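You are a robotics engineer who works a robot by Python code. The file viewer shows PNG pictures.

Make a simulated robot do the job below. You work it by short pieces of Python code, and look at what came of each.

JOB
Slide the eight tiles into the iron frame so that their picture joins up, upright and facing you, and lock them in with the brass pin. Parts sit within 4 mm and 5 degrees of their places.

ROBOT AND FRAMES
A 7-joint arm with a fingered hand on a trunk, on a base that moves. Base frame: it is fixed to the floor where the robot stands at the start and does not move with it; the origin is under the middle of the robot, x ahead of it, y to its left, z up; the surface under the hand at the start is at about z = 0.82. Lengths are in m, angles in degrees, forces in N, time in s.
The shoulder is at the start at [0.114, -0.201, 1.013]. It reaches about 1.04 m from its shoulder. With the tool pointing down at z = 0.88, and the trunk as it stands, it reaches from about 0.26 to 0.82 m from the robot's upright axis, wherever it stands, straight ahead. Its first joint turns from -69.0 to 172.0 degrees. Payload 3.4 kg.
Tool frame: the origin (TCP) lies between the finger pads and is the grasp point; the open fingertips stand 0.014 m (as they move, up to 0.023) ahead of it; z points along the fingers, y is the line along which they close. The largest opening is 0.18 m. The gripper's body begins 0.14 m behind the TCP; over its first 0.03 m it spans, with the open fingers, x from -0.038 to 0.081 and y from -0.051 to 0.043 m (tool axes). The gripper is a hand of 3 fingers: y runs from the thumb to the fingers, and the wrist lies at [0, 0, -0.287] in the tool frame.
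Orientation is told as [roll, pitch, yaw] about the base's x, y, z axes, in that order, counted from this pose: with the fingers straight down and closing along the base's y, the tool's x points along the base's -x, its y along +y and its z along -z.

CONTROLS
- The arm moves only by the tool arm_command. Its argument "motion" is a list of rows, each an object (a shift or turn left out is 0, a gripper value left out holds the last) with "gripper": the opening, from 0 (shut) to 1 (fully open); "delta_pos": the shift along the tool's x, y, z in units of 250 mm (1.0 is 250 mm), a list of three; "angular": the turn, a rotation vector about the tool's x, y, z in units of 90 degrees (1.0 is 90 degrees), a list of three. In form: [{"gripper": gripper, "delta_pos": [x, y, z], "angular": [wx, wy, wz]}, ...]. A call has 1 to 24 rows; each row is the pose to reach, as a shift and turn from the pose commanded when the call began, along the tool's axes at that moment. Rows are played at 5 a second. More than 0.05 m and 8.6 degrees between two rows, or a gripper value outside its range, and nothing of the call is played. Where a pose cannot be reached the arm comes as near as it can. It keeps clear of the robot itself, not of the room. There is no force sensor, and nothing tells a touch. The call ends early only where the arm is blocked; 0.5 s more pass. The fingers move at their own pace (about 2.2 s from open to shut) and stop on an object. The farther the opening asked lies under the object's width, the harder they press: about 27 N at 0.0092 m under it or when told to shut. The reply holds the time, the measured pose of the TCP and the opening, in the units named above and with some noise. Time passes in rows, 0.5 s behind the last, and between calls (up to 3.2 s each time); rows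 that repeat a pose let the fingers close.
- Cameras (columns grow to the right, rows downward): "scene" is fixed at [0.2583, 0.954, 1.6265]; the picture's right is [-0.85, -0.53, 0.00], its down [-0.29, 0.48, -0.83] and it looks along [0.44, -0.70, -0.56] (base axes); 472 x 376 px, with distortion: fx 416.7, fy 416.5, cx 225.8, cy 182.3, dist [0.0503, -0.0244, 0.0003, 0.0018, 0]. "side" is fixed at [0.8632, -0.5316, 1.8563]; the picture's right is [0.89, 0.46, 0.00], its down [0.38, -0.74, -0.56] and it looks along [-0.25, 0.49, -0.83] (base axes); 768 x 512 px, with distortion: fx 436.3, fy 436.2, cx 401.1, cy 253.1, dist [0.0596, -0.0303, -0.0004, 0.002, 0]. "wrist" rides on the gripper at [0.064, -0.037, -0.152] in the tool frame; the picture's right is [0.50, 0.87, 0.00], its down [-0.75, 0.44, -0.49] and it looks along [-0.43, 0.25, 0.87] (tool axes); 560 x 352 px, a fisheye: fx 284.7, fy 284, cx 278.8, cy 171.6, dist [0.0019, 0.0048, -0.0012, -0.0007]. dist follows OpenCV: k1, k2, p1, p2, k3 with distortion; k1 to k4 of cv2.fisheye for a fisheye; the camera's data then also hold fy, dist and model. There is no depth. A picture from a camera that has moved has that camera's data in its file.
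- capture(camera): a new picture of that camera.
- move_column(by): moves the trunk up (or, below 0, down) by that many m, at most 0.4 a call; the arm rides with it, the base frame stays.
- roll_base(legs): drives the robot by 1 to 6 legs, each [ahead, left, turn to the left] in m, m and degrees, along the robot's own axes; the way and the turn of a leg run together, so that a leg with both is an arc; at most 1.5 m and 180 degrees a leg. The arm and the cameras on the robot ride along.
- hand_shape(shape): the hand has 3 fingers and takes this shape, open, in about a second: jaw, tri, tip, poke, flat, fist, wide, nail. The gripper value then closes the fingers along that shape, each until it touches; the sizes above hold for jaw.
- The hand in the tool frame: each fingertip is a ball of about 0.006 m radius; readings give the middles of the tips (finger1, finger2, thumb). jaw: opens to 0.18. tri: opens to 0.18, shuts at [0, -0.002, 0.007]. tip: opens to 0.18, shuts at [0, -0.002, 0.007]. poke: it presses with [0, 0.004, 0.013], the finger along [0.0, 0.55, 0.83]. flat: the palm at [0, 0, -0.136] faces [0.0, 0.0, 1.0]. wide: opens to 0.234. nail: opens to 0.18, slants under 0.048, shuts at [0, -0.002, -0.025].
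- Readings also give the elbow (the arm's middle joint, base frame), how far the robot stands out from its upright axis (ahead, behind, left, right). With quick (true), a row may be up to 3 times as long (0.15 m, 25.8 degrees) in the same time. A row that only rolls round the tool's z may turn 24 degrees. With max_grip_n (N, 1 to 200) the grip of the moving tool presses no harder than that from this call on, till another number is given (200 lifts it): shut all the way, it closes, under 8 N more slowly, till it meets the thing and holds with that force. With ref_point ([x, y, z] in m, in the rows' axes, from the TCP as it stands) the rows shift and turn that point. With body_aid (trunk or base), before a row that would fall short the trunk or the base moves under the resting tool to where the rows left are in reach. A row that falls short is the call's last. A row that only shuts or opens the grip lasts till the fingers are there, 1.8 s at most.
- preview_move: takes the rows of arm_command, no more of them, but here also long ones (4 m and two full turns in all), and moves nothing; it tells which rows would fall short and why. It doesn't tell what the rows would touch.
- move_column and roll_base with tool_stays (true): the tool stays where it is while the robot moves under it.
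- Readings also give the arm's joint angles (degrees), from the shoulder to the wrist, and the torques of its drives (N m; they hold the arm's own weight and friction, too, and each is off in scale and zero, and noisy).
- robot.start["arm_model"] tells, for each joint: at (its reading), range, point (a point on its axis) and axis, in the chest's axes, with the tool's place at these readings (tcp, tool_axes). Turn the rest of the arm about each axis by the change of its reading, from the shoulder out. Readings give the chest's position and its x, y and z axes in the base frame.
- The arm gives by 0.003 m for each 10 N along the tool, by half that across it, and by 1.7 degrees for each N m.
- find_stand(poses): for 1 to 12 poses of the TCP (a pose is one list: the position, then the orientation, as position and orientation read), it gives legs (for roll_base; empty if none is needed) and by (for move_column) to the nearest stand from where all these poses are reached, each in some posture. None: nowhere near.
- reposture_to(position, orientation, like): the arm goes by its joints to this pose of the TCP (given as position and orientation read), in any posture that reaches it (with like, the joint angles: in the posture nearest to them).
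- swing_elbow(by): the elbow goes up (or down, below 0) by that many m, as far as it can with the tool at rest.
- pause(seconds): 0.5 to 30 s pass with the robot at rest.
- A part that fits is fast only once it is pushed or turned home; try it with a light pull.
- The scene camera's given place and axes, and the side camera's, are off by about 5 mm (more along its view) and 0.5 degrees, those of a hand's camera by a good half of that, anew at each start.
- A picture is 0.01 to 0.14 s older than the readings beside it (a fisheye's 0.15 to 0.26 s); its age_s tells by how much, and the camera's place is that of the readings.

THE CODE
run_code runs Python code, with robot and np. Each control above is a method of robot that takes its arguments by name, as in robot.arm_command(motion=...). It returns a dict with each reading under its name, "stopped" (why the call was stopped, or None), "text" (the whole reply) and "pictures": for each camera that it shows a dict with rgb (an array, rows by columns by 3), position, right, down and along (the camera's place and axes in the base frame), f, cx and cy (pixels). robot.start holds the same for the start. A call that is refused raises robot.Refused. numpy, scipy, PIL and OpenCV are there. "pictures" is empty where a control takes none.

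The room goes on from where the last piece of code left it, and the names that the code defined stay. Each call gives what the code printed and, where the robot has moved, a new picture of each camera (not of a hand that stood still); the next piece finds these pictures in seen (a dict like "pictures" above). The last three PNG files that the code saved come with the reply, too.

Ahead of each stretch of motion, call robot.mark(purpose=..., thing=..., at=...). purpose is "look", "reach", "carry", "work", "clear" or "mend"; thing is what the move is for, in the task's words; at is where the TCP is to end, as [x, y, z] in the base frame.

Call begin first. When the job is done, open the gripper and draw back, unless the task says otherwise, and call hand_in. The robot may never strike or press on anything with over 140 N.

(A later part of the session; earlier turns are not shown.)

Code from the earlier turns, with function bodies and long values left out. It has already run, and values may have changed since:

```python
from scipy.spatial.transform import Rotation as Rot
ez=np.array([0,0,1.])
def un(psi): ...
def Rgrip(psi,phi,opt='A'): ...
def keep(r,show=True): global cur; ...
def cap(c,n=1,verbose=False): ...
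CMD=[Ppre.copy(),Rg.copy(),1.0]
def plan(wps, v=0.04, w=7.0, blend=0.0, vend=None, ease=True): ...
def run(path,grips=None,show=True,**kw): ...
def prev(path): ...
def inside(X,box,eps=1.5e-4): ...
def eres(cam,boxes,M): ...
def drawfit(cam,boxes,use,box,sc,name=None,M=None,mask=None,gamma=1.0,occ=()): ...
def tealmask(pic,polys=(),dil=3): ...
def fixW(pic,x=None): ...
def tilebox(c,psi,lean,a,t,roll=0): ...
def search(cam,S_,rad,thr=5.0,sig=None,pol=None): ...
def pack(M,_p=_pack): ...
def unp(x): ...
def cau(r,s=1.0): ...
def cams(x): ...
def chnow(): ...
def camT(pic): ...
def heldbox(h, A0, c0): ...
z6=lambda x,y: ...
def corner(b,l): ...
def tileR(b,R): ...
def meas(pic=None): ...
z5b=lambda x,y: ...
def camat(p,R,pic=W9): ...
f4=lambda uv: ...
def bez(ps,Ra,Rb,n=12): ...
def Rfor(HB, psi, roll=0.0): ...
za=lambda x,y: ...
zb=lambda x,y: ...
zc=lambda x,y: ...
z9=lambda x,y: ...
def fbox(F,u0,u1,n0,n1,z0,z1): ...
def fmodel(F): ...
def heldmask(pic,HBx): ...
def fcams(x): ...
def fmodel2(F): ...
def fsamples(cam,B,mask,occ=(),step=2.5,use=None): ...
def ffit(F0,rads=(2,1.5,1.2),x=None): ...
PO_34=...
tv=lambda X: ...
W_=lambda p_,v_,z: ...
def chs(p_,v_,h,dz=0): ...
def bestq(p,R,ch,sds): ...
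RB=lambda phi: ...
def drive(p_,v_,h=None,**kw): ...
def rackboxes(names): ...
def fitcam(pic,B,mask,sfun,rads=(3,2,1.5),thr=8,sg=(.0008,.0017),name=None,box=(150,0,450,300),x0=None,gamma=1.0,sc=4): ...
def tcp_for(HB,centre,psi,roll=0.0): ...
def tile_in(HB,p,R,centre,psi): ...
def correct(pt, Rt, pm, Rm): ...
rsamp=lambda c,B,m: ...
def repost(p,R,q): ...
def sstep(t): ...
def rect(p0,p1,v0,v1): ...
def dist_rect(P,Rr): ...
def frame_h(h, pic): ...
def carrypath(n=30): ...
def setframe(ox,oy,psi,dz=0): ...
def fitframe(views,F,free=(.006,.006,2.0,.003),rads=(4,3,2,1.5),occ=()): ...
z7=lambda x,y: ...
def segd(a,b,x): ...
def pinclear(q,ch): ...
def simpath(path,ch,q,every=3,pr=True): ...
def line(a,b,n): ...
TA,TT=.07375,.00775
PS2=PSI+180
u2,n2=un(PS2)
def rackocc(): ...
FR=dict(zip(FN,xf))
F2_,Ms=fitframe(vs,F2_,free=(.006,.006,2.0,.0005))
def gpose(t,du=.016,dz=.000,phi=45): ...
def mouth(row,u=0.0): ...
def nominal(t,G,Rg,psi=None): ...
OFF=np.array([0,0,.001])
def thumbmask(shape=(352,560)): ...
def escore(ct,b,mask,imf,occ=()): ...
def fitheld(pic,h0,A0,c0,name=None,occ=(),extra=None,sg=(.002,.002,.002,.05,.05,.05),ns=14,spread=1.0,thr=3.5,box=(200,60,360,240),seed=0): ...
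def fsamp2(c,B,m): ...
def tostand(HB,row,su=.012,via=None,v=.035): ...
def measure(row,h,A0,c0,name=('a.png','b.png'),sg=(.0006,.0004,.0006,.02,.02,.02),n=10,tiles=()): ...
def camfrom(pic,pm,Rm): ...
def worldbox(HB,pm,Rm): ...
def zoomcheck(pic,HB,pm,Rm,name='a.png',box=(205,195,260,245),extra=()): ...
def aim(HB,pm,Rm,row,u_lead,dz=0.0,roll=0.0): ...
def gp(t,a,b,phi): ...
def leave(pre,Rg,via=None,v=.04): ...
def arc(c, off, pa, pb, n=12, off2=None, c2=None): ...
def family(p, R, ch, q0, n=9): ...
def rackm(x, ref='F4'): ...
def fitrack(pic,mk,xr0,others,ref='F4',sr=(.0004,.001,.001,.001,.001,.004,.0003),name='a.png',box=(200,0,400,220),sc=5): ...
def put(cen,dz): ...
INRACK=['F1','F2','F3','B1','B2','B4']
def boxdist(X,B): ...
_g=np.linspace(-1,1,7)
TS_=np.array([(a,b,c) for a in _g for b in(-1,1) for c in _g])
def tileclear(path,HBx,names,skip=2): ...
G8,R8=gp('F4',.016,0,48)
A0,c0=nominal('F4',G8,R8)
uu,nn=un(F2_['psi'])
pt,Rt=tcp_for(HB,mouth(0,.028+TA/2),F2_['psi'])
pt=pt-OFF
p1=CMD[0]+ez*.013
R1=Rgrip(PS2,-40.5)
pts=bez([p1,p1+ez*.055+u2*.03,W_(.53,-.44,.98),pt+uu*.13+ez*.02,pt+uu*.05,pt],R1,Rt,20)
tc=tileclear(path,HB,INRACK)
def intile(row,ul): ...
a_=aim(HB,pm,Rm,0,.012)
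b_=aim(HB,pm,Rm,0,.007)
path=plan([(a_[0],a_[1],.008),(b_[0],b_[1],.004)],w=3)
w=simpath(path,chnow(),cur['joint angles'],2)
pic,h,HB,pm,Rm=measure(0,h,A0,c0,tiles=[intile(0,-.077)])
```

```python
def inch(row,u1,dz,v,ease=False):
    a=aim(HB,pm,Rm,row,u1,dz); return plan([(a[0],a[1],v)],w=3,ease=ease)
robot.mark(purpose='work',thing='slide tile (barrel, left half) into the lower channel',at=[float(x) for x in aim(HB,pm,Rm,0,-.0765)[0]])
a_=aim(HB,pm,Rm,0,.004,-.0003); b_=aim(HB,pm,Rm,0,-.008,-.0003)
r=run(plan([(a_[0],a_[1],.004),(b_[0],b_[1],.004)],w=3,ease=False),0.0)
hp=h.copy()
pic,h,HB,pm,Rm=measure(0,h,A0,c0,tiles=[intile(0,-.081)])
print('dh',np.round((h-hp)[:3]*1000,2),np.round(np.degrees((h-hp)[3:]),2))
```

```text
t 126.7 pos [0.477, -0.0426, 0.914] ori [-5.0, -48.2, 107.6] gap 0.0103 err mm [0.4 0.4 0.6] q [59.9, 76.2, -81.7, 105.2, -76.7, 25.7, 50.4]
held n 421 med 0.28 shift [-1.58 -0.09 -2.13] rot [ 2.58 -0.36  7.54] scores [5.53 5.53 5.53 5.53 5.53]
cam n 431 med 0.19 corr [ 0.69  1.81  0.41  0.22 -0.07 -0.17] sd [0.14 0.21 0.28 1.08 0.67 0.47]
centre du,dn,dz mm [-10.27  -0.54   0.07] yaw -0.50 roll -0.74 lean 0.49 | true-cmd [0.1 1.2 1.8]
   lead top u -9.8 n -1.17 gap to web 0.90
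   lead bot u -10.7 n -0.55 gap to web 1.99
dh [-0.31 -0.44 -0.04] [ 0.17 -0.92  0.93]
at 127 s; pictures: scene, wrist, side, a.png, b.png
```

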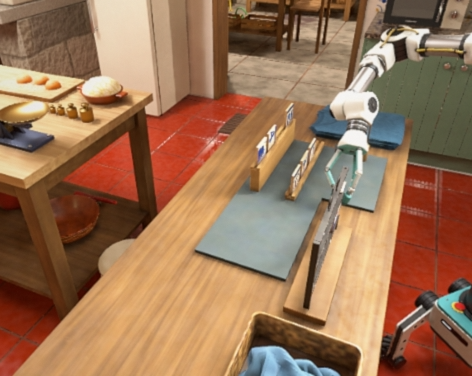

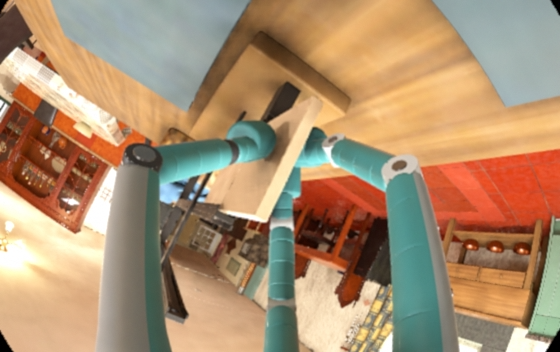

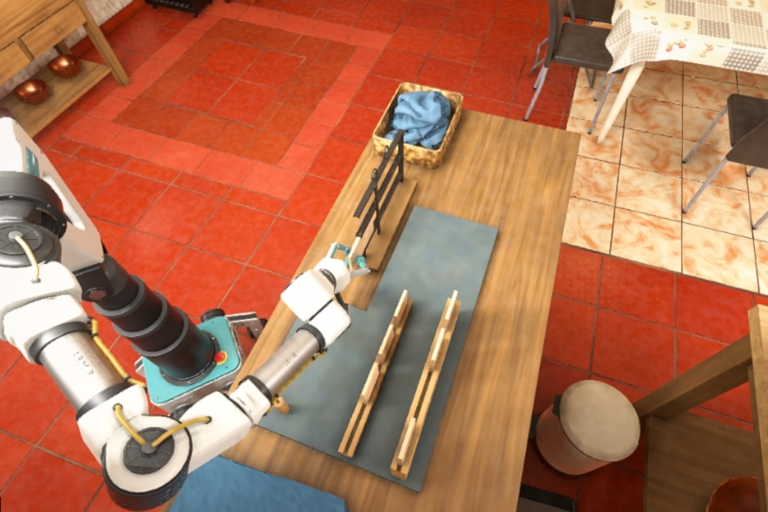

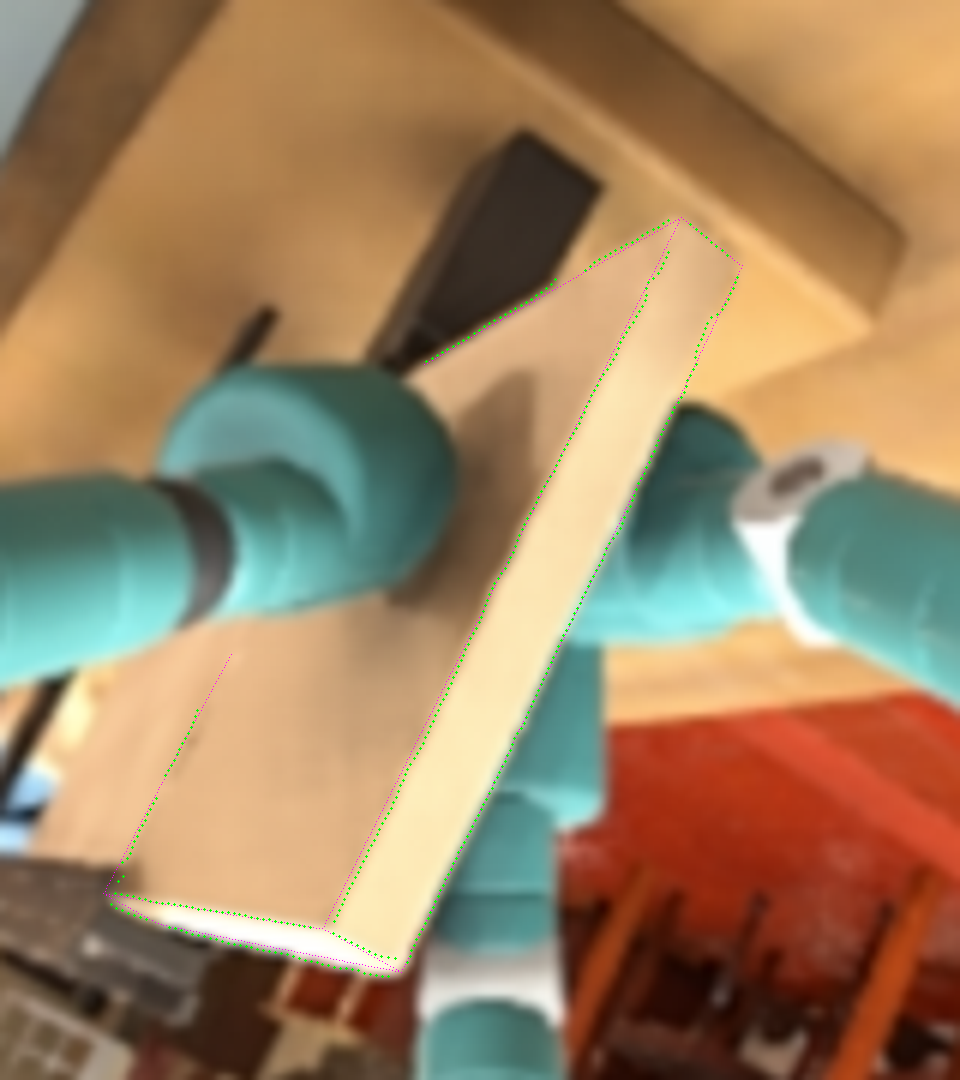

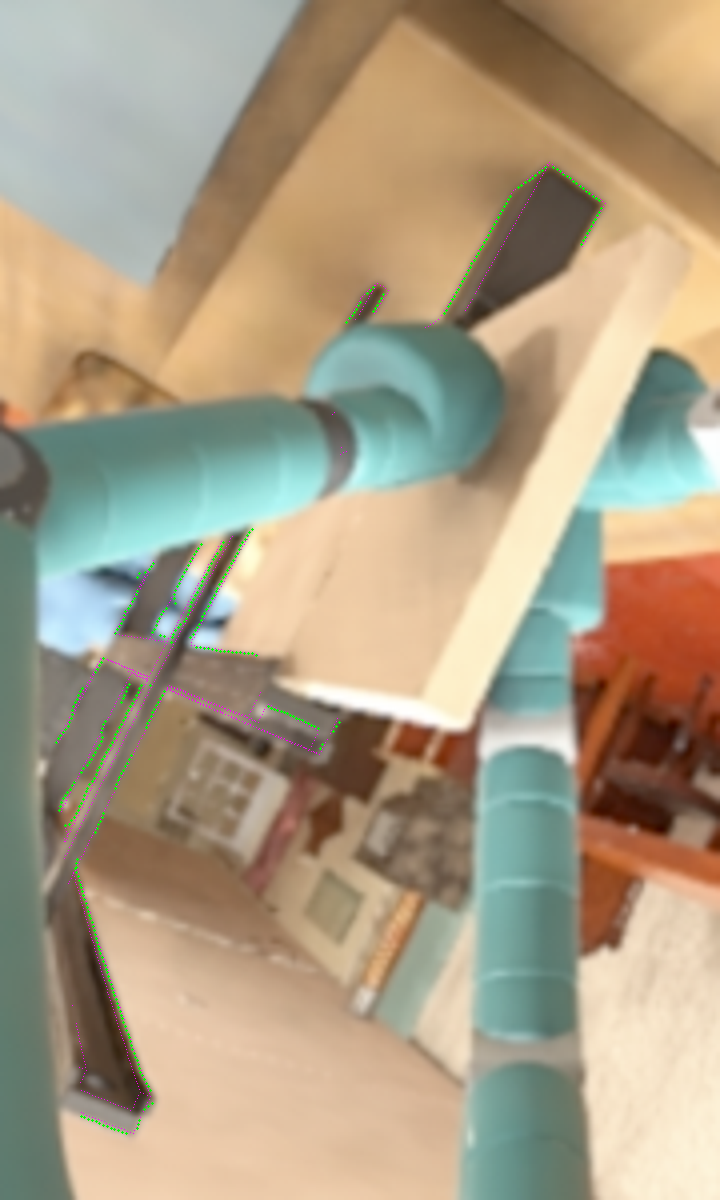

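```python
h=(h+hp)/2; HB=heldbox(h,A0,c0)
a_=aim(HB,pm,Rm,0,-.030,-.0006); b_=aim(HB,pm,Rm,0,-.0765,-.0007)
r=run(plan([(a_[0],a_[1],.008),(b_[0],b_[1],.010)],w=3),0.0)
pic=cap('wrist',8)
pm,Rm,c=fitcam(pic,fmodel2(F2_),heldmask(pic,HB),lambda c,B,m:fsamples(c,B,m,step=1.0,occ=[intile(0,-.15)]),rads=(2.5,2,1.5,1.2),thr=6,name='b.png',box=(150,0,360,340),gamma=.7,sc=3)
print(tile_in(HB,pm,Rm,mouth(0,TA/2),F2_['psi']),'| true-cmd',np.round((pm-CMD[0])*1000,1))
```

```text
t 128.8 pos [0.4663, 0.0213, 0.9132] ori [-4.9, -48.1, 107.5] gap 0.0102 err mm [-1.7 -1.5 -0.1] q [64.1, 66.8, -82.0, 99.5, -84.4, 28.7, 59.9]
cam n 553 med 0.12 corr [ 1.61 -0.68  1.63  0.68 -0.58  0.62] sd [0.09 0.12 0.15 0.71 0.49 0.38]
centre du,dn,dz mm [-73.5   -0.32   0.21] yaw -0.12 roll -0.32 lean 0.27 | true-cmd [ 0.5 -1.8  2.2]
at 129 s; pictures: scene, wrist, side, b.png
```

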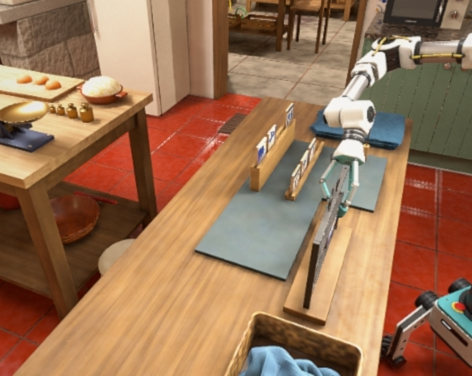

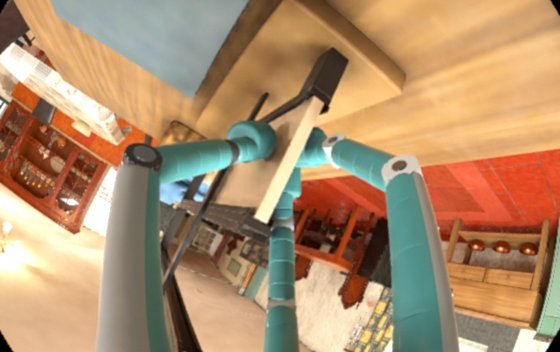

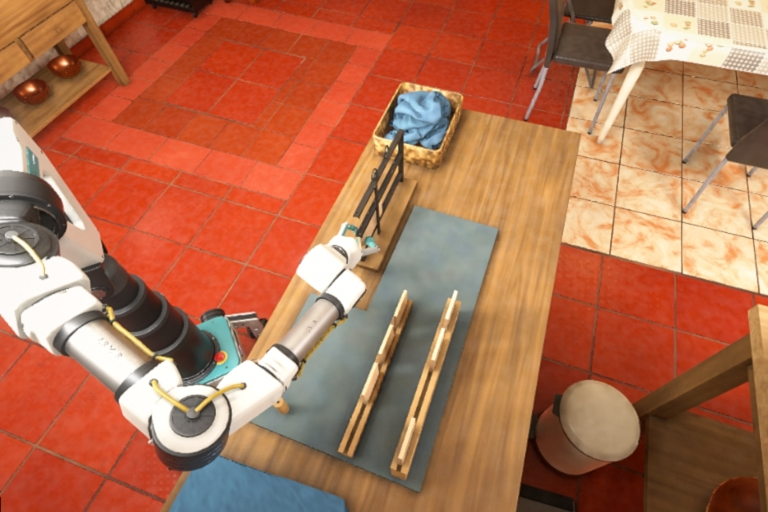

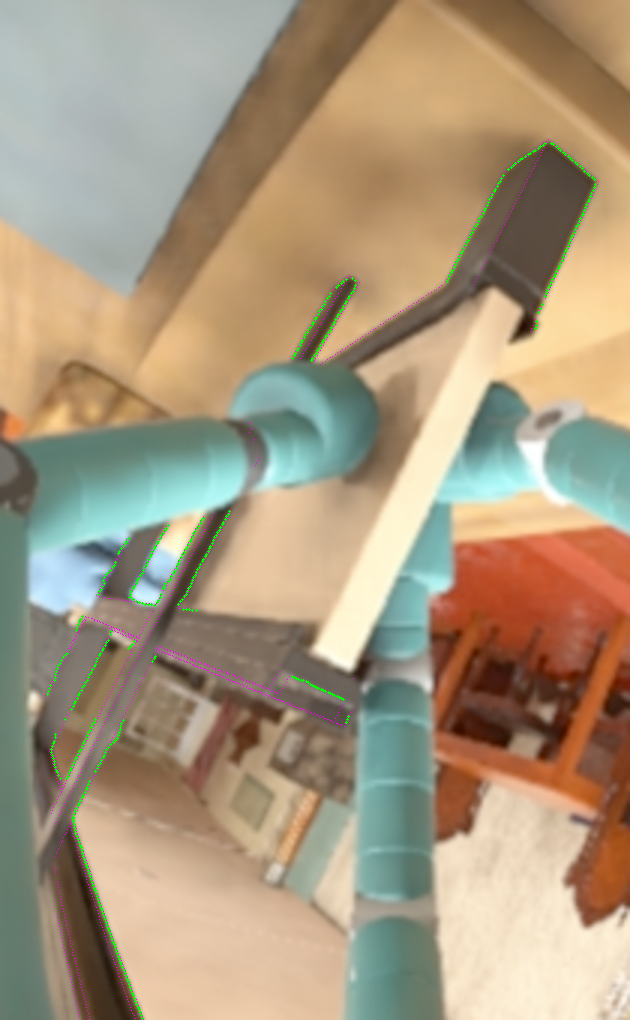

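```python
FP_=np.array([[.021,.022,.005],[-.021,.022,.005],[0,-.027,.005],[.035,.035,-.02],[-.035,.035,-.02],[0,-.04,-.02],[.05,.04,-.06],[-.05,.04,-.06],[0,-.05,-.06],[.03,.03,-.13],[-.03,.03,-.13],[0,-.04,-.13],[.07,-.04,-.15],[0,0,-.135]])
def handclear(path,names,frame=True):
    OB=rackboxes(names)+rackocc()+(fmodel2(F2_) if frame else [])
    return np.round(np.array([min(boxdist(p+FP_@R.T,B).min() for B in OB)-.009 for p,R in path])*1000).astype(int)
def gotile(t,G,Rg,via,back=.055,v=.04):
    uu,nn=un(F2_['psi']); b=CMD[0]+uu*back; z=Rg[:,2]
    pts=bez([b,b+uu*.04+ez*.03]+via+[G-z*.10,G-z*.05,G-OFF],CMD[1],Rg,20)
    path=plan([(b,CMD[1],.025)]+[(p,R,v if i<16 else .02) for i,(p,R) in enumerate(pts)],w=7.5)
    print(len(path),'hand',handclear(path,INRACK),simpath(path,chnow(),cur['joint angles'],pr=False))
    return path,b
G,Rg=gpose('B1'); G=G-n2*.001
path,b=gotile('B1',G,Rg,[W_(.72,-.17,1.08)])
print(np.round([np.r_[tv(p),p[2]] for p,R in path],3))
```

```text
15 hand [ 8 21 27 32 52 60 63 61 50 25  7  9 11  9  6] (array([ 63.3729,  68.5993, -73.2208,  55.6739, -48.3246,  57.0148,  14.9313]), (40, np.float64(0.046), 26))
[[ 0.467 -0.044  0.913]
 [ 0.468 -0.068  0.913]
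 [ 0.471 -0.093  0.918]
 [ 0.495 -0.112  0.94 ]
 [ 0.525 -0.127  0.96 ]
 [ 0.557 -0.141  0.977]
 [ 0.59  -0.155  0.992]
 [ 0.623 -0.17   1.005]
 [ 0.657 -0.186  1.014]
 [ 0.692 -0.204  1.018]
 [ 0.725 -0.22   1.01 ]
 [ 0.741 -0.218  0.984]
 [ 0.743 -0.207  0.969]
 [ 0.743 -0.197  0.958]
 [ 0.743 -0.193  0.954]]
at 129 s; pictures: none, as the robot has not moved
```

```python
path,b=gotile('B1',G,Rg,[W_(.78,-.17,1.12)])
def letgo(thing,b,nxt,G,path):
    robot.mark(purpose='clear',thing=thing,at=[float(x) for x in b])
    run([(CMD[0].copy(),CMD[1].copy())],0.19,show=False)
    robot.mark(purpose='reach',thing=nxt,at=[float(x) for x in G])
    return run(path,0.19)
assert handclear(path,INRACK)[2:-1].min()>=7
r=letgo('tile (barrel, left half) in the frame',b,'tile (barrel, right half)',G,path)
def checkgrasp(names,G):
    pic=cap('wrist',8); B=rackboxes(names)
    pm,Rm,c=fitcam(pic,B,tealmask(pic,PO_34),rsamp,name='a.png',box=(120,30,400,352),sc=3)
    print('true-G (u,n,z)', np.round(np.array([u2,n2,ez])@(pm-G)*1000,1), np.round(np.degrees(Rot.from_matrix(CMD[1].T@Rm).as_rotvec()),2))
    return pic
pB1=checkgrasp(['B1'],gpose('B1')[0])
```

```text
16 hand [ 8 20 28 29 45 63 65 66 60 40 27 14 11 11  9  6] (array([ 63.1928,  68.5673, -72.9046,  55.651 , -48.4977,  57.0837,  14.9859]), (40, np.float64(0.045), 26))
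t 133.9 pos [0.7613, -0.1014, 0.9523] ori [0.2, -44.8, 97.0] gap 0.0334 err mm [ 0.2  1.4 -1.2] q [61.5, 68.6, -69.9, 56.8, -50.9, 57.1, 16.4]
cam n 88 med 0.28 corr [ 0.33  0.61 -0.56 -0.55  0.29  2.2 ] sd [0.35 0.69 0.31 1.58 1.59 1.3 ]
true-G (u,n,z) [-0.6 -1.  -2.2] [-0.14  0.07 -0.08]
at 134 s; pictures: scene, wrist, side, a.png
```

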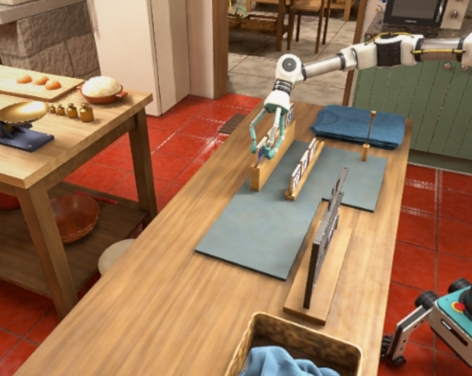

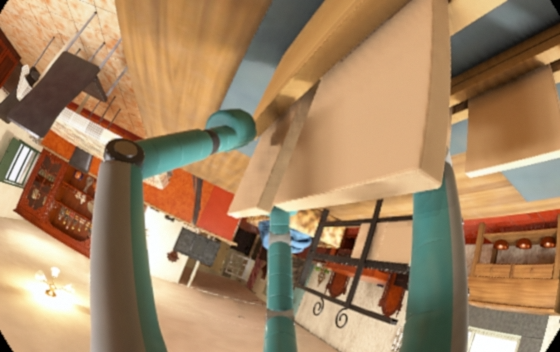

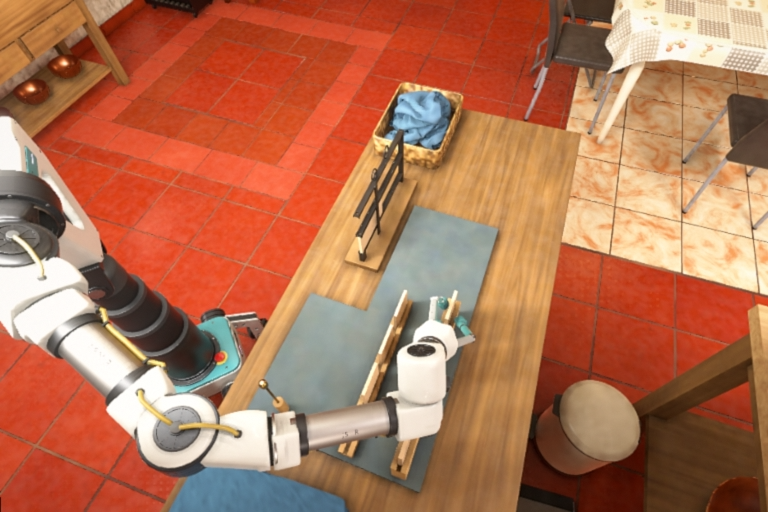

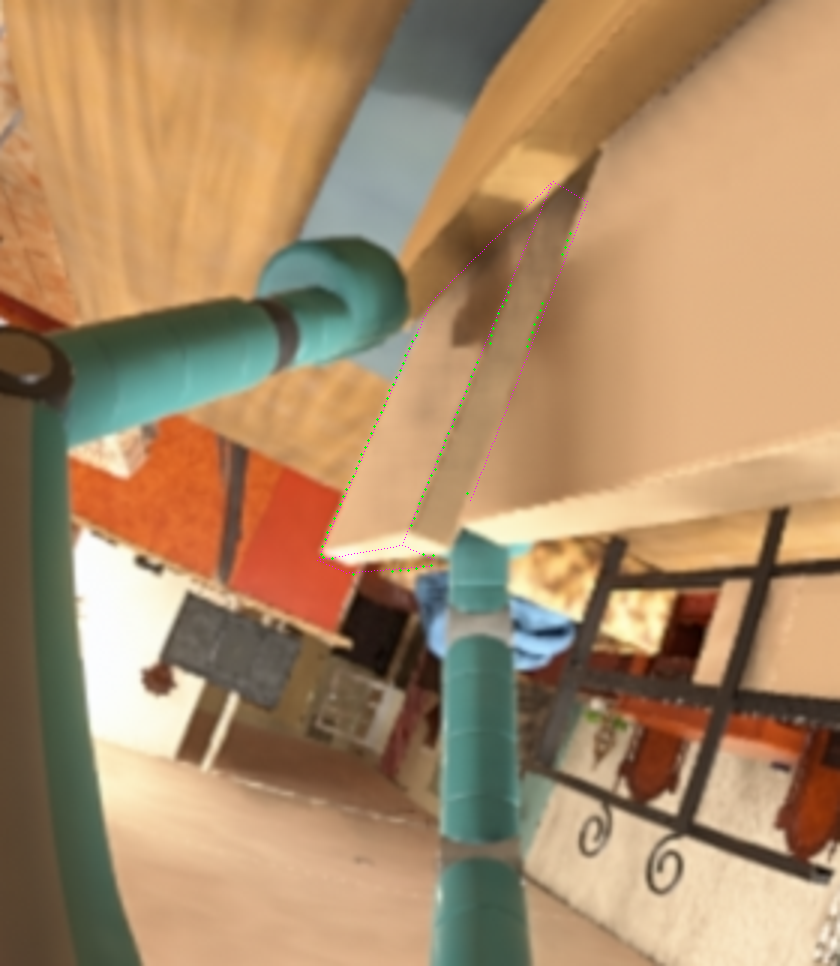

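```python
def carry(t,row,via,su=.025,h0=(0,.001,0,.02,0.01,0.01),up=.05):
    global A0,c0,h,HB
    G,Rg=gpose(t); A0,c0=nominal(t,G,Rg); h=np.array(h0,float); HB=heldbox(h,A0,c0)
    uu,nn=un(F2_['psi']); pt,Rt=tcp_for(HB,mouth(row,su+TA/2),F2_['psi']); pt=pt-OFF
    p1=CMD[0]+ez*.013
    pts=bez([p1,p1+ez*up]+via+[pt+uu*.06+ez*.01,pt+uu*.03,pt],CMD[1],Rt,20)
    path=plan([(p1,CMD[1],.007)]+[(p,R,.038 if i<17 else .02) for i,(p,R) in enumerate(pts)],w=7.5)
    names=[x for x in INRACK if x!=t]
    tc=tileclear(path,heldbox(np.zeros(6),A0,c0),names); hc=handclear(path,names); w=simpath(path,chnow(),cur['joint angles'],pr=False)
    print(len(path),'tile',tc,'hand',hc,np.round(w[0]),w[1])
    return path,pt,tc,hc,w
path,pt,tc,hc,w=carry('B1',0,[W_(.60,-.20,1.05),W_(.50,-.20,.97)])
```

```text
14 tile [-5  1 20 35 66 52 47 59 82 84 67 44 30 25] hand [ 8 13 31 28 41 62 68 65 72 84 93 75 63 58] [ 55.  80. -77. 108. -80.  28.  59.] (34, np.float64(0.044), 27)
at 134 s; pictures: none, as the robot has not moved
```

```python
def docarry(t,row,thing,tiles):
    global pic,h,HB,pm,Rm
    run([(CMD[0].copy(),CMD[1].copy())],0.0,show=False)
    robot.mark(purpose='carry',thing=thing,at=[float(x) for x in pt])
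    r=run(path,0.0)
    if t in INRACK: INRACK.remove(t)
    pic=cap('wrist',10); h,HB=fitheld(pic,h,A0,c0,ns=20,spread=1.3)
    pic,h,HB,pm,Rm=measure(row,h,A0,c0,tiles=tiles)
docarry('B1',0,'tile (barrel, right half) to the lower channel',[intile(0,-.0735),intile(0,-.147)])
```

```text
t 140.4 pos [0.482, -0.077, 0.9179] ori [1.1, -45.5, 98.0] gap 0.0093 err mm [1.7 0.2 1. ] q [59.3, 80.6, -80.6, 108.6, -79.7, 28.2, 59.8]
held n 420 med 0.23 shift [ 0.48 -0.48 -1.44] rot [ 1.79  0.96 -0.26] scores [5.99 5.98 5.98 5.98 5.97]
held n 423 med 0.24 shift [ 0.51 -0.53 -1.61] rot [ 1.75  0.97 -0.23] scores [6.05 6.05 6.05 6.05 6.05]
cam n 310 med 0.19 corr [ 0.14  0.02  0.96 -0.15 -1.34  1.73] sd [0.19 0.25 0.32 1.2  0.77 0.55]
centre du,dn,dz mm [25.15 -2.02  1.87] yaw 0.26 roll 0.54 lean -0.66 | true-cmd [0.3 1.4 2.2]
   lead top u 24.8 n -1.42 gap to web -0.08
   lead bot u 25.5 n -2.28 gap to web 2.97
at 140 s; pictures: scene, wrist, side, a.png, b.png
```

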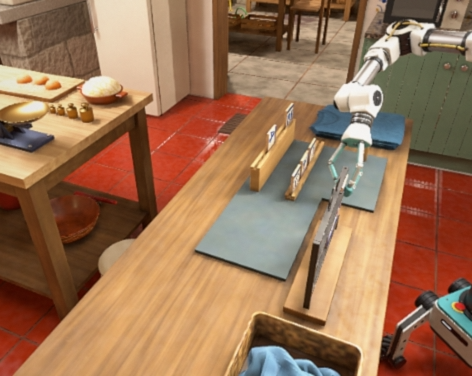

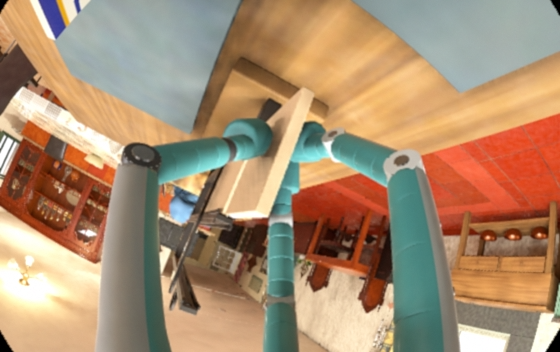

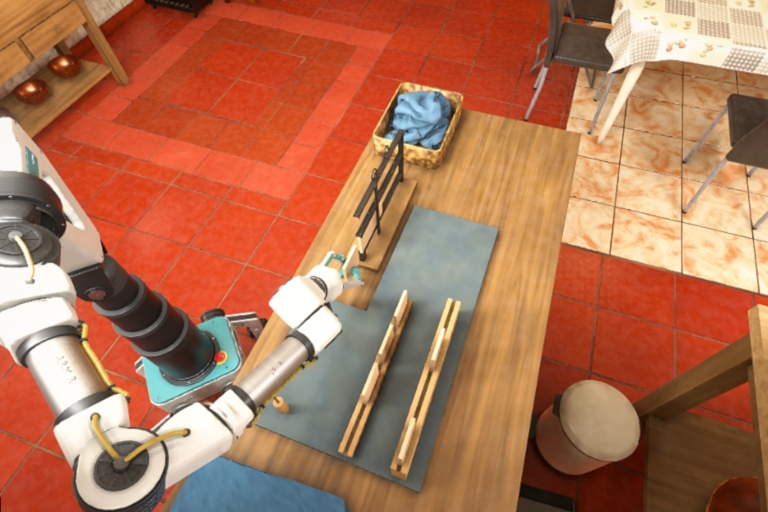

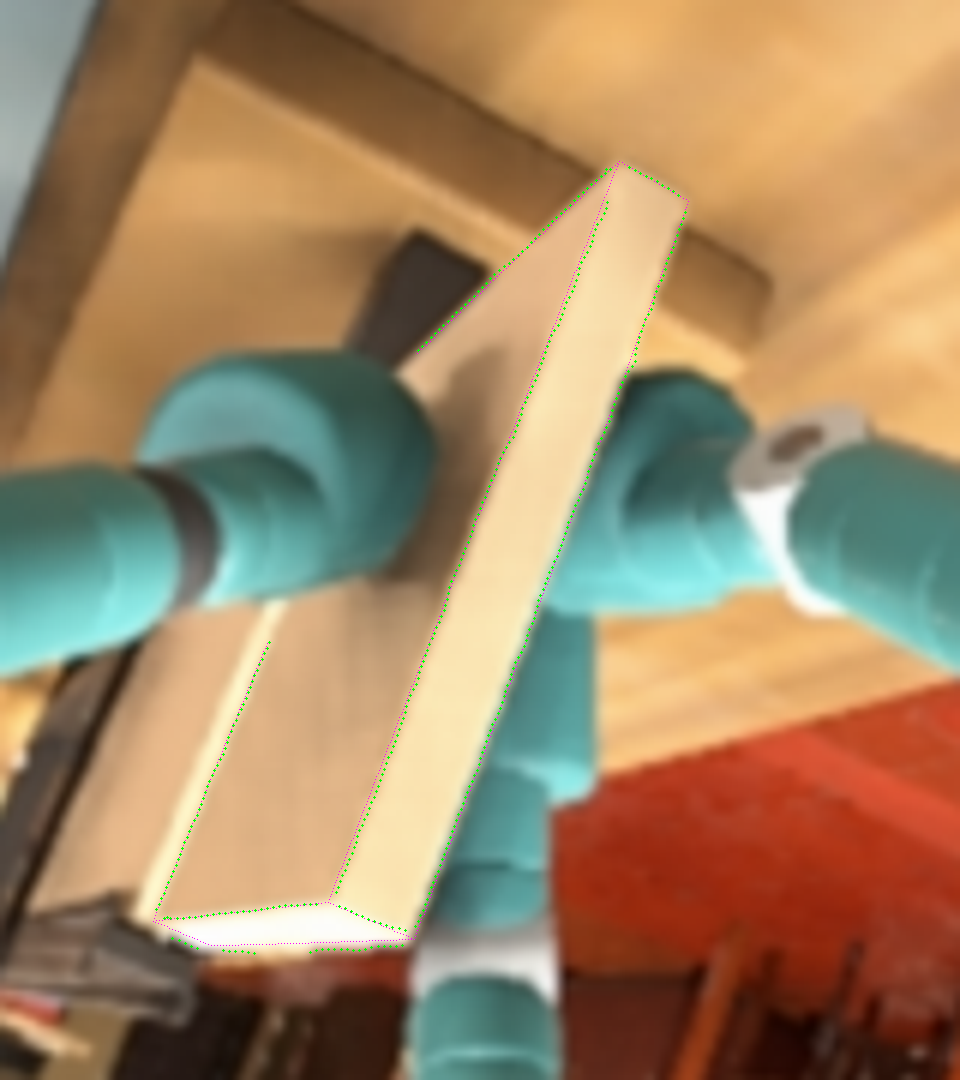

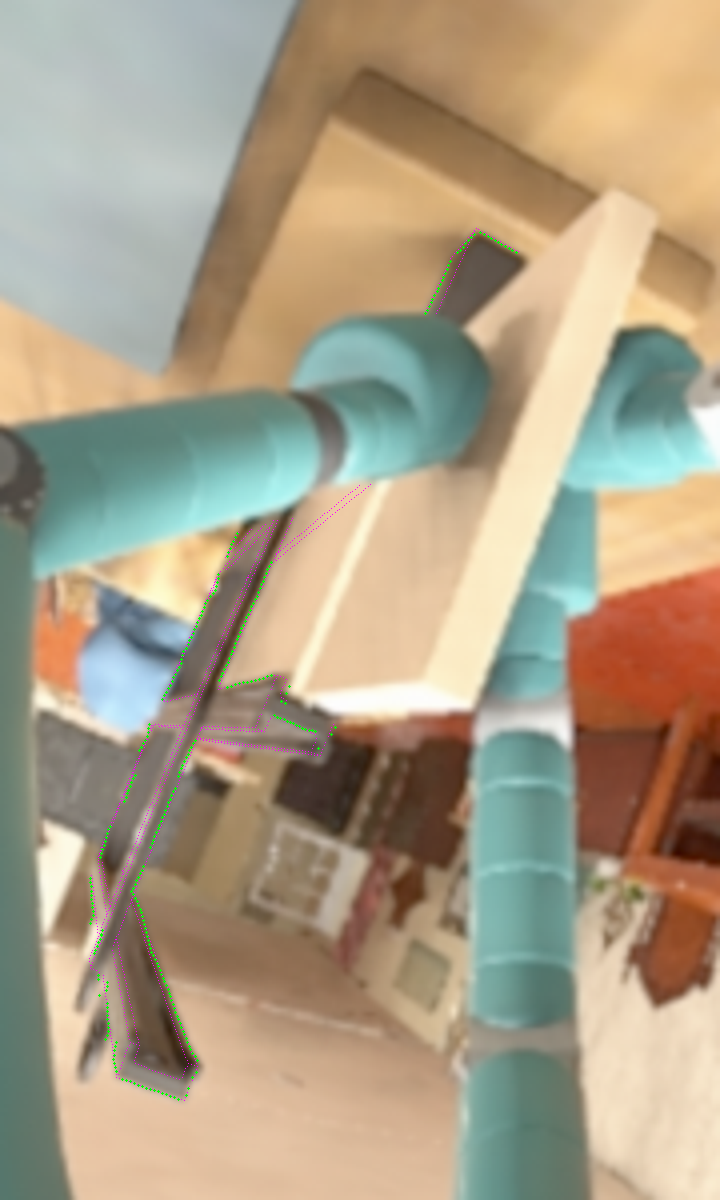

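```python
def leadinfo(row):
    uu,nn=un(F2_['psi']); A=np.array([uu,nn,ez])
    X=np.array([(pm+Rm@corner(HB,l)-mouth(row))@A.T for l in((-1,0,1),(-1,0,-1))])
    return X[:,0]*1000,X[:,1]*1000,((FR['P']-FR['tw'])/2-np.abs(X[:,2]))*1000
def lineup(row,tiles):
    global pic,h,HB,pm,Rm
    a_=aim(HB,pm,Rm,row,.011,-.0002); b_=aim(HB,pm,Rm,row,.006,-.0002)
    run(plan([(a_[0],a_[1],.008),(b_[0],b_[1],.004)],w=3),0.0)
    pic,h,HB,pm,Rm=measure(row,h,A0,c0,tiles=tiles)
    u_,n_,g_=leadinfo(row); return np.abs(n_).max()<1.3 and g_.min()>0.3
def enter(row,tiles,thing,uend=-.0765):
    global pic,h,HB,pm,Rm
    robot.mark(purpose='work',thing=thing,at=[float(x) for x in aim(HB,pm,Rm,row,uend)[0]])
    a_=aim(HB,pm,Rm,row,.003,-.0003); b_=aim(HB,pm,Rm,row,-.008,-.0003)
    run(plan([(a_[0],a_[1],.004),(b_[0],b_[1],.004)],w=3,ease=False),0.0)
    hp=h.copy(); pic,h,HB,pm,Rm=measure(row,h,A0,c0,tiles=tiles)
    print('dh',np.round((h-hp)[:3]*1000,2),np.round(np.degrees((h-hp)[3:]),2))
    u_,n_,g_=leadinfo(row)
    ok=u_.max()<-5.5 and np.abs(h-hp)[:3].max()<.001 and np.degrees(np.abs(h-hp)[3:].max())<1.3 and np.linalg.norm(pm-CMD[0])<.004
    if ok: h=(h+hp)/2; HB=heldbox(h,A0,c0)
    return ok
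def slide(row,tiles,uend=-.0765):
    global pic,pm,Rm
    a_=aim(HB,pm,Rm,row,-.030,-.0006); b_=aim(HB,pm,Rm,row,uend,-.0007)
    run(plan([(a_[0],a_[1],.008),(b_[0],b_[1],.010)],w=3),0.0)
    pic=cap('wrist',8)
    pm,Rm,c=fitcam(pic,fmodel2(F2_),heldmask(pic,HB),lambda c,B,m:fsamples(c,B,m,step=1.0,occ=tiles),rads=(2.5,2,1.5,1.2),thr=6,name='c.png',box=(150,0,360,340),gamma=.7,sc=3)
    print(tile_in(HB,pm,Rm,mouth(row,TA/2),F2_['psi']),'| true-cmd',np.round((pm-CMD[0])*1000,1))
def rowt(row,n,u0=0.0): return [intile(row,u0-TA*(i+1)) for i in range(n)]
ok=lineup(0,rowt(0,2)); print(ok)
if ok:
    ok=enter(0,rowt(0,2,-.008),'slide tile (barrel, right half) into the lower channel'); print(ok)
    if ok: slide(0,rowt(0,2,-.076))
```

```text
t 141.9 pos [0.4767, -0.0589, 0.9144] ori [1.5, -46.1, 97.2] gap 0.0097 err mm [ 0.9 -0.5 -0.4] q [59.9, 77.9, -80.6, 107.4, -82.2, 28.1, 63.1]
held n 378 med 0.33 shift [ 0.69 -1.17 -1.76] rot [ 2.05  0.87 -0.69] scores [5.64 5.64 5.64 5.64 5.64]
cam n 317 med 0.16 corr [0.75 1.32 1.48 0.98 0.79 1.21] sd [0.17 0.22 0.3  1.16 0.7  0.52]
centre du,dn,dz mm [ 7.31 -1.99 -1.18] yaw -0.03 roll -0.12 lean -0.83 | true-cmd [1.7 0.5 1.2]
   lead top u 7.4 n -1.47 gap to web 2.54
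   lead bot u 7.2 n -2.54 gap to web 0.35
False
at 142 s; pictures: scene, wrist, side, a.png, b.png
```

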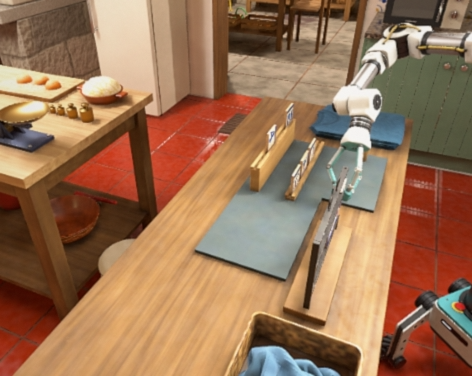

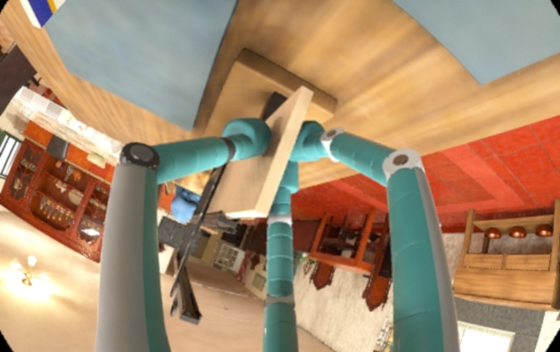

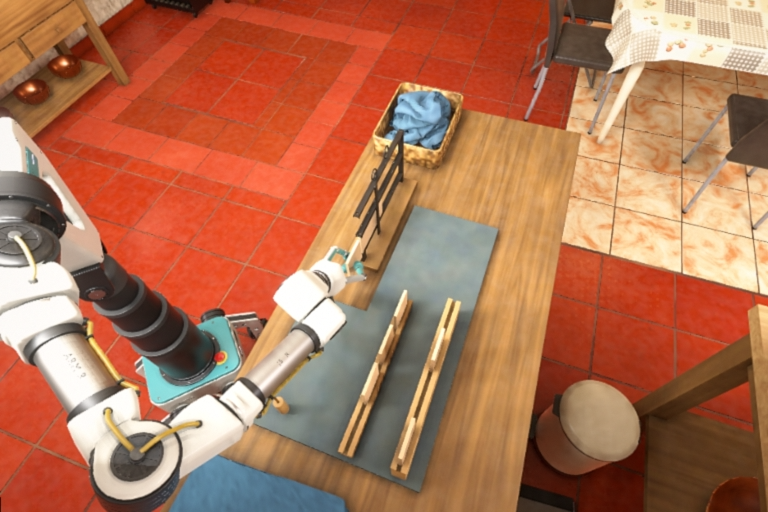

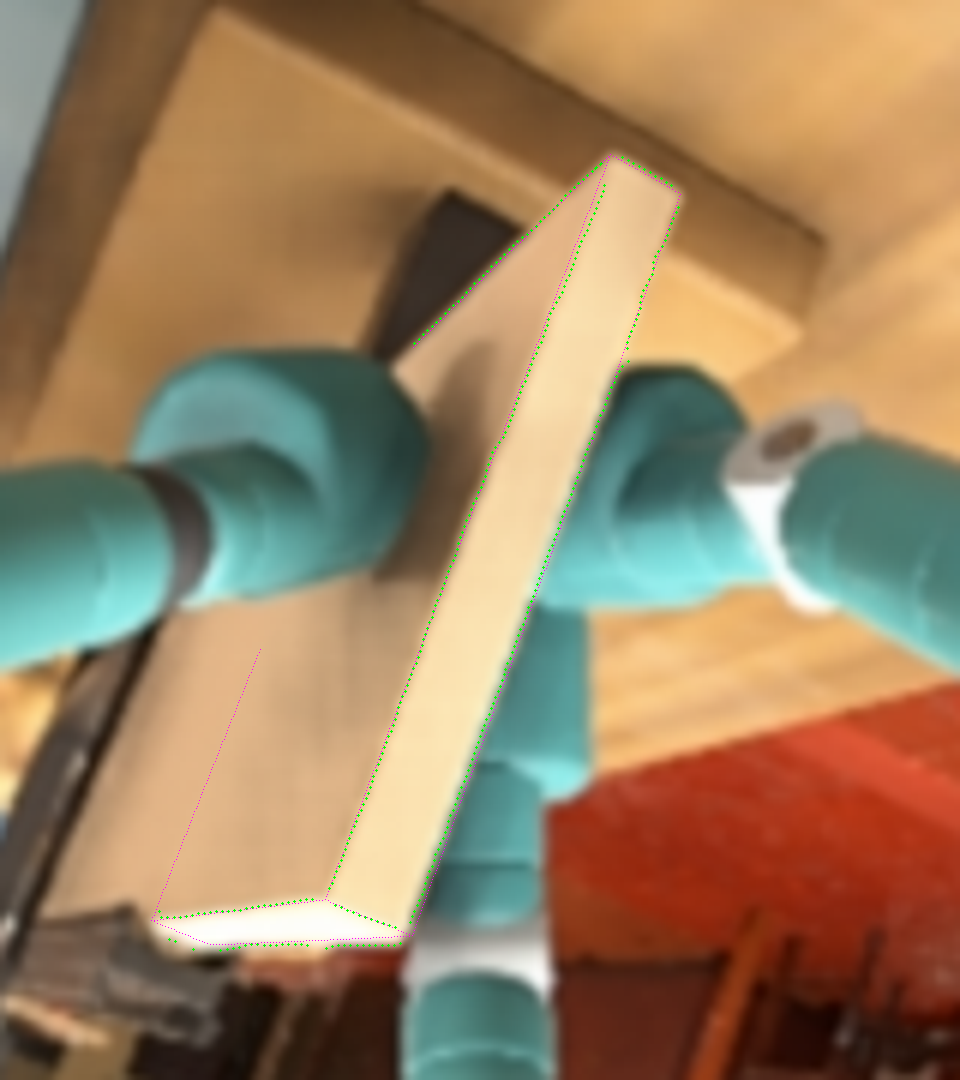

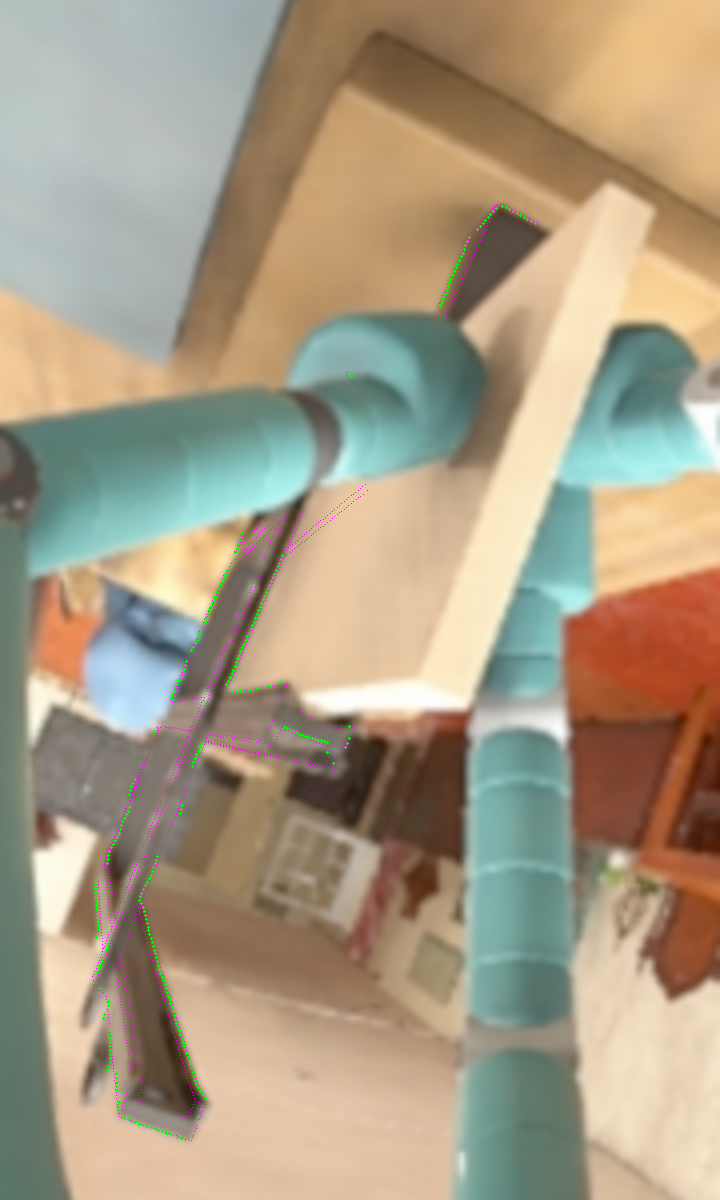

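```python
def nudge(row,tiles,u=.0035):
    global pic,h,HB,pm,Rm
    b_=aim(HB,pm,Rm,row,u,-.0001)
    run(plan([(b_[0],b_[1],.003)],w=3,ease=False),0.0)
    pic,h,HB,pm,Rm=measure(row,h,A0,c0,tiles=tiles)
    u_,n_,g_=leadinfo(row); return np.abs(n_).max()<1.3 and g_.min()>0.3
def enter(row,tiles,thing,uend=-.0765):
    global pic,h,HB,pm,Rm
    robot.mark(purpose='work',thing=thing,at=[float(x) for x in aim(HB,pm,Rm,row,uend)[0]])
    u0=leadinfo(row)[0].mean()/1000
    a_=aim(HB,pm,Rm,row,u0-.003,-.0003); b_=aim(HB,pm,Rm,row,-.008,-.0003)
    run(plan([(a_[0],a_[1],.004),(b_[0],b_[1],.004)],w=3,ease=False),0.0)
    hp=h.copy(); pic,h,HB,pm,Rm=measure(row,h,A0,c0,tiles=tiles)
    print('dh',np.round((h-hp)[:3]*1000,2),np.round(np.degrees((h-hp)[3:]),2))
    u_,n_,g_=leadinfo(row)
    ok=u_.max()<-5.0 and np.abs(h-hp)[:3].max()<.001 and np.degrees(np.abs(h-hp)[3:].max())<1.3 and np.linalg.norm(pm-CMD[0])<.004
    if ok: h=(h+hp)/2; HB=heldbox(h,A0,c0)
    return ok
ok=nudge(0,rowt(0,2)); print(ok)
if ok:
    ok=enter(0,rowt(0,2,-.008),'slide tile (barrel, right half) into the lower channel'); print(ok)
    if ok: slide(0,rowt(0,2,-.076))
```

```text
t 142.8 pos [0.4737, -0.0553, 0.9145] ori [2.4, -45.8, 96.6] gap 0.0097 err mm [ 0.4 -0.4 -1.5] q [60.3, 77.2, -80.5, 107.2, -82.7, 28.8, 64.3]
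held n 419 med 0.28 shift [ 0.8  -1.23 -1.9 ] rot [ 2.01  0.78 -0.62] scores [5.85 5.85 5.85 5.85 5.85]
cam n 331 med 0.2 corr [ 1.42  1.94 -0.21 -1.86 -0.72  2.27] sd [0.15 0.2  0.29 1.16 0.66 0.5 ]
centre du,dn,dz mm [ 2.65  0.31 -0.96] yaw -0.05 roll 0.06 lean -0.29 | true-cmd [1.2 1.4 0.3]
   lead top u 2.6 n 0.46 gap to web 2.43
   lead bot u 2.7 n 0.08 gap to web 0.45
True
t 143.8 pos [0.4721, -0.0447, 0.9163] ori [3.4, -46.0, 95.9] gap 0.0097 err mm [-0.1 -0.4 -0.4] q [60.6, 75.8, -80.2, 106.1, -82.2, 29.3, 64.5]
held n 394 med 0.37 shift [ 0.72 -1.48 -2.14] rot [ 2.15  0.32 -0.21] scores [5.62 5.62 5.62 5.62 5.62]
cam n 359 med 0.15 corr [ 1.17  0.21  0.52 -0.9   0.61  1.35] sd [0.14 0.17 0.26 1.05 0.57 0.47]
centre du,dn,dz mm [-6.01  0.12  0.35] yaw -0.43 roll -0.65 lean 0.73 | true-cmd [ 1.1 -0.5  0.7]
   lead top u -5.6 n -0.62 gap to web 0.68
   lead bot u -6.4 n 0.31 gap to web 2.21
dh [-0.08 -0.25 -0.23] [ 0.15 -0.46  0.41]
True
t 146.1 pos [0.4633, 0.0251, 0.9153] ori [2.7, -45.8, 96.9] gap 0.0098 err mm [-0.  -0.4 -0.6] q [64.4, 65.3, -79.8, 99.6, -89.2, 33.3, 72.3]
cam n 609 med 0.12 corr [ 1.95 -1.47  0.11  1.16 -0.05  1.99] sd [0.09 0.14 0.12 0.77 0.43 0.36]
centre du,dn,dz mm [-75.78   0.19  -0.41] yaw 0.27 roll -0.27 lean 0.01 | true-cmd [ 1.1 -1.2  0.8]
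at 146 s; pictures: scene, wrist, side, a.png, b.png, c.png
```

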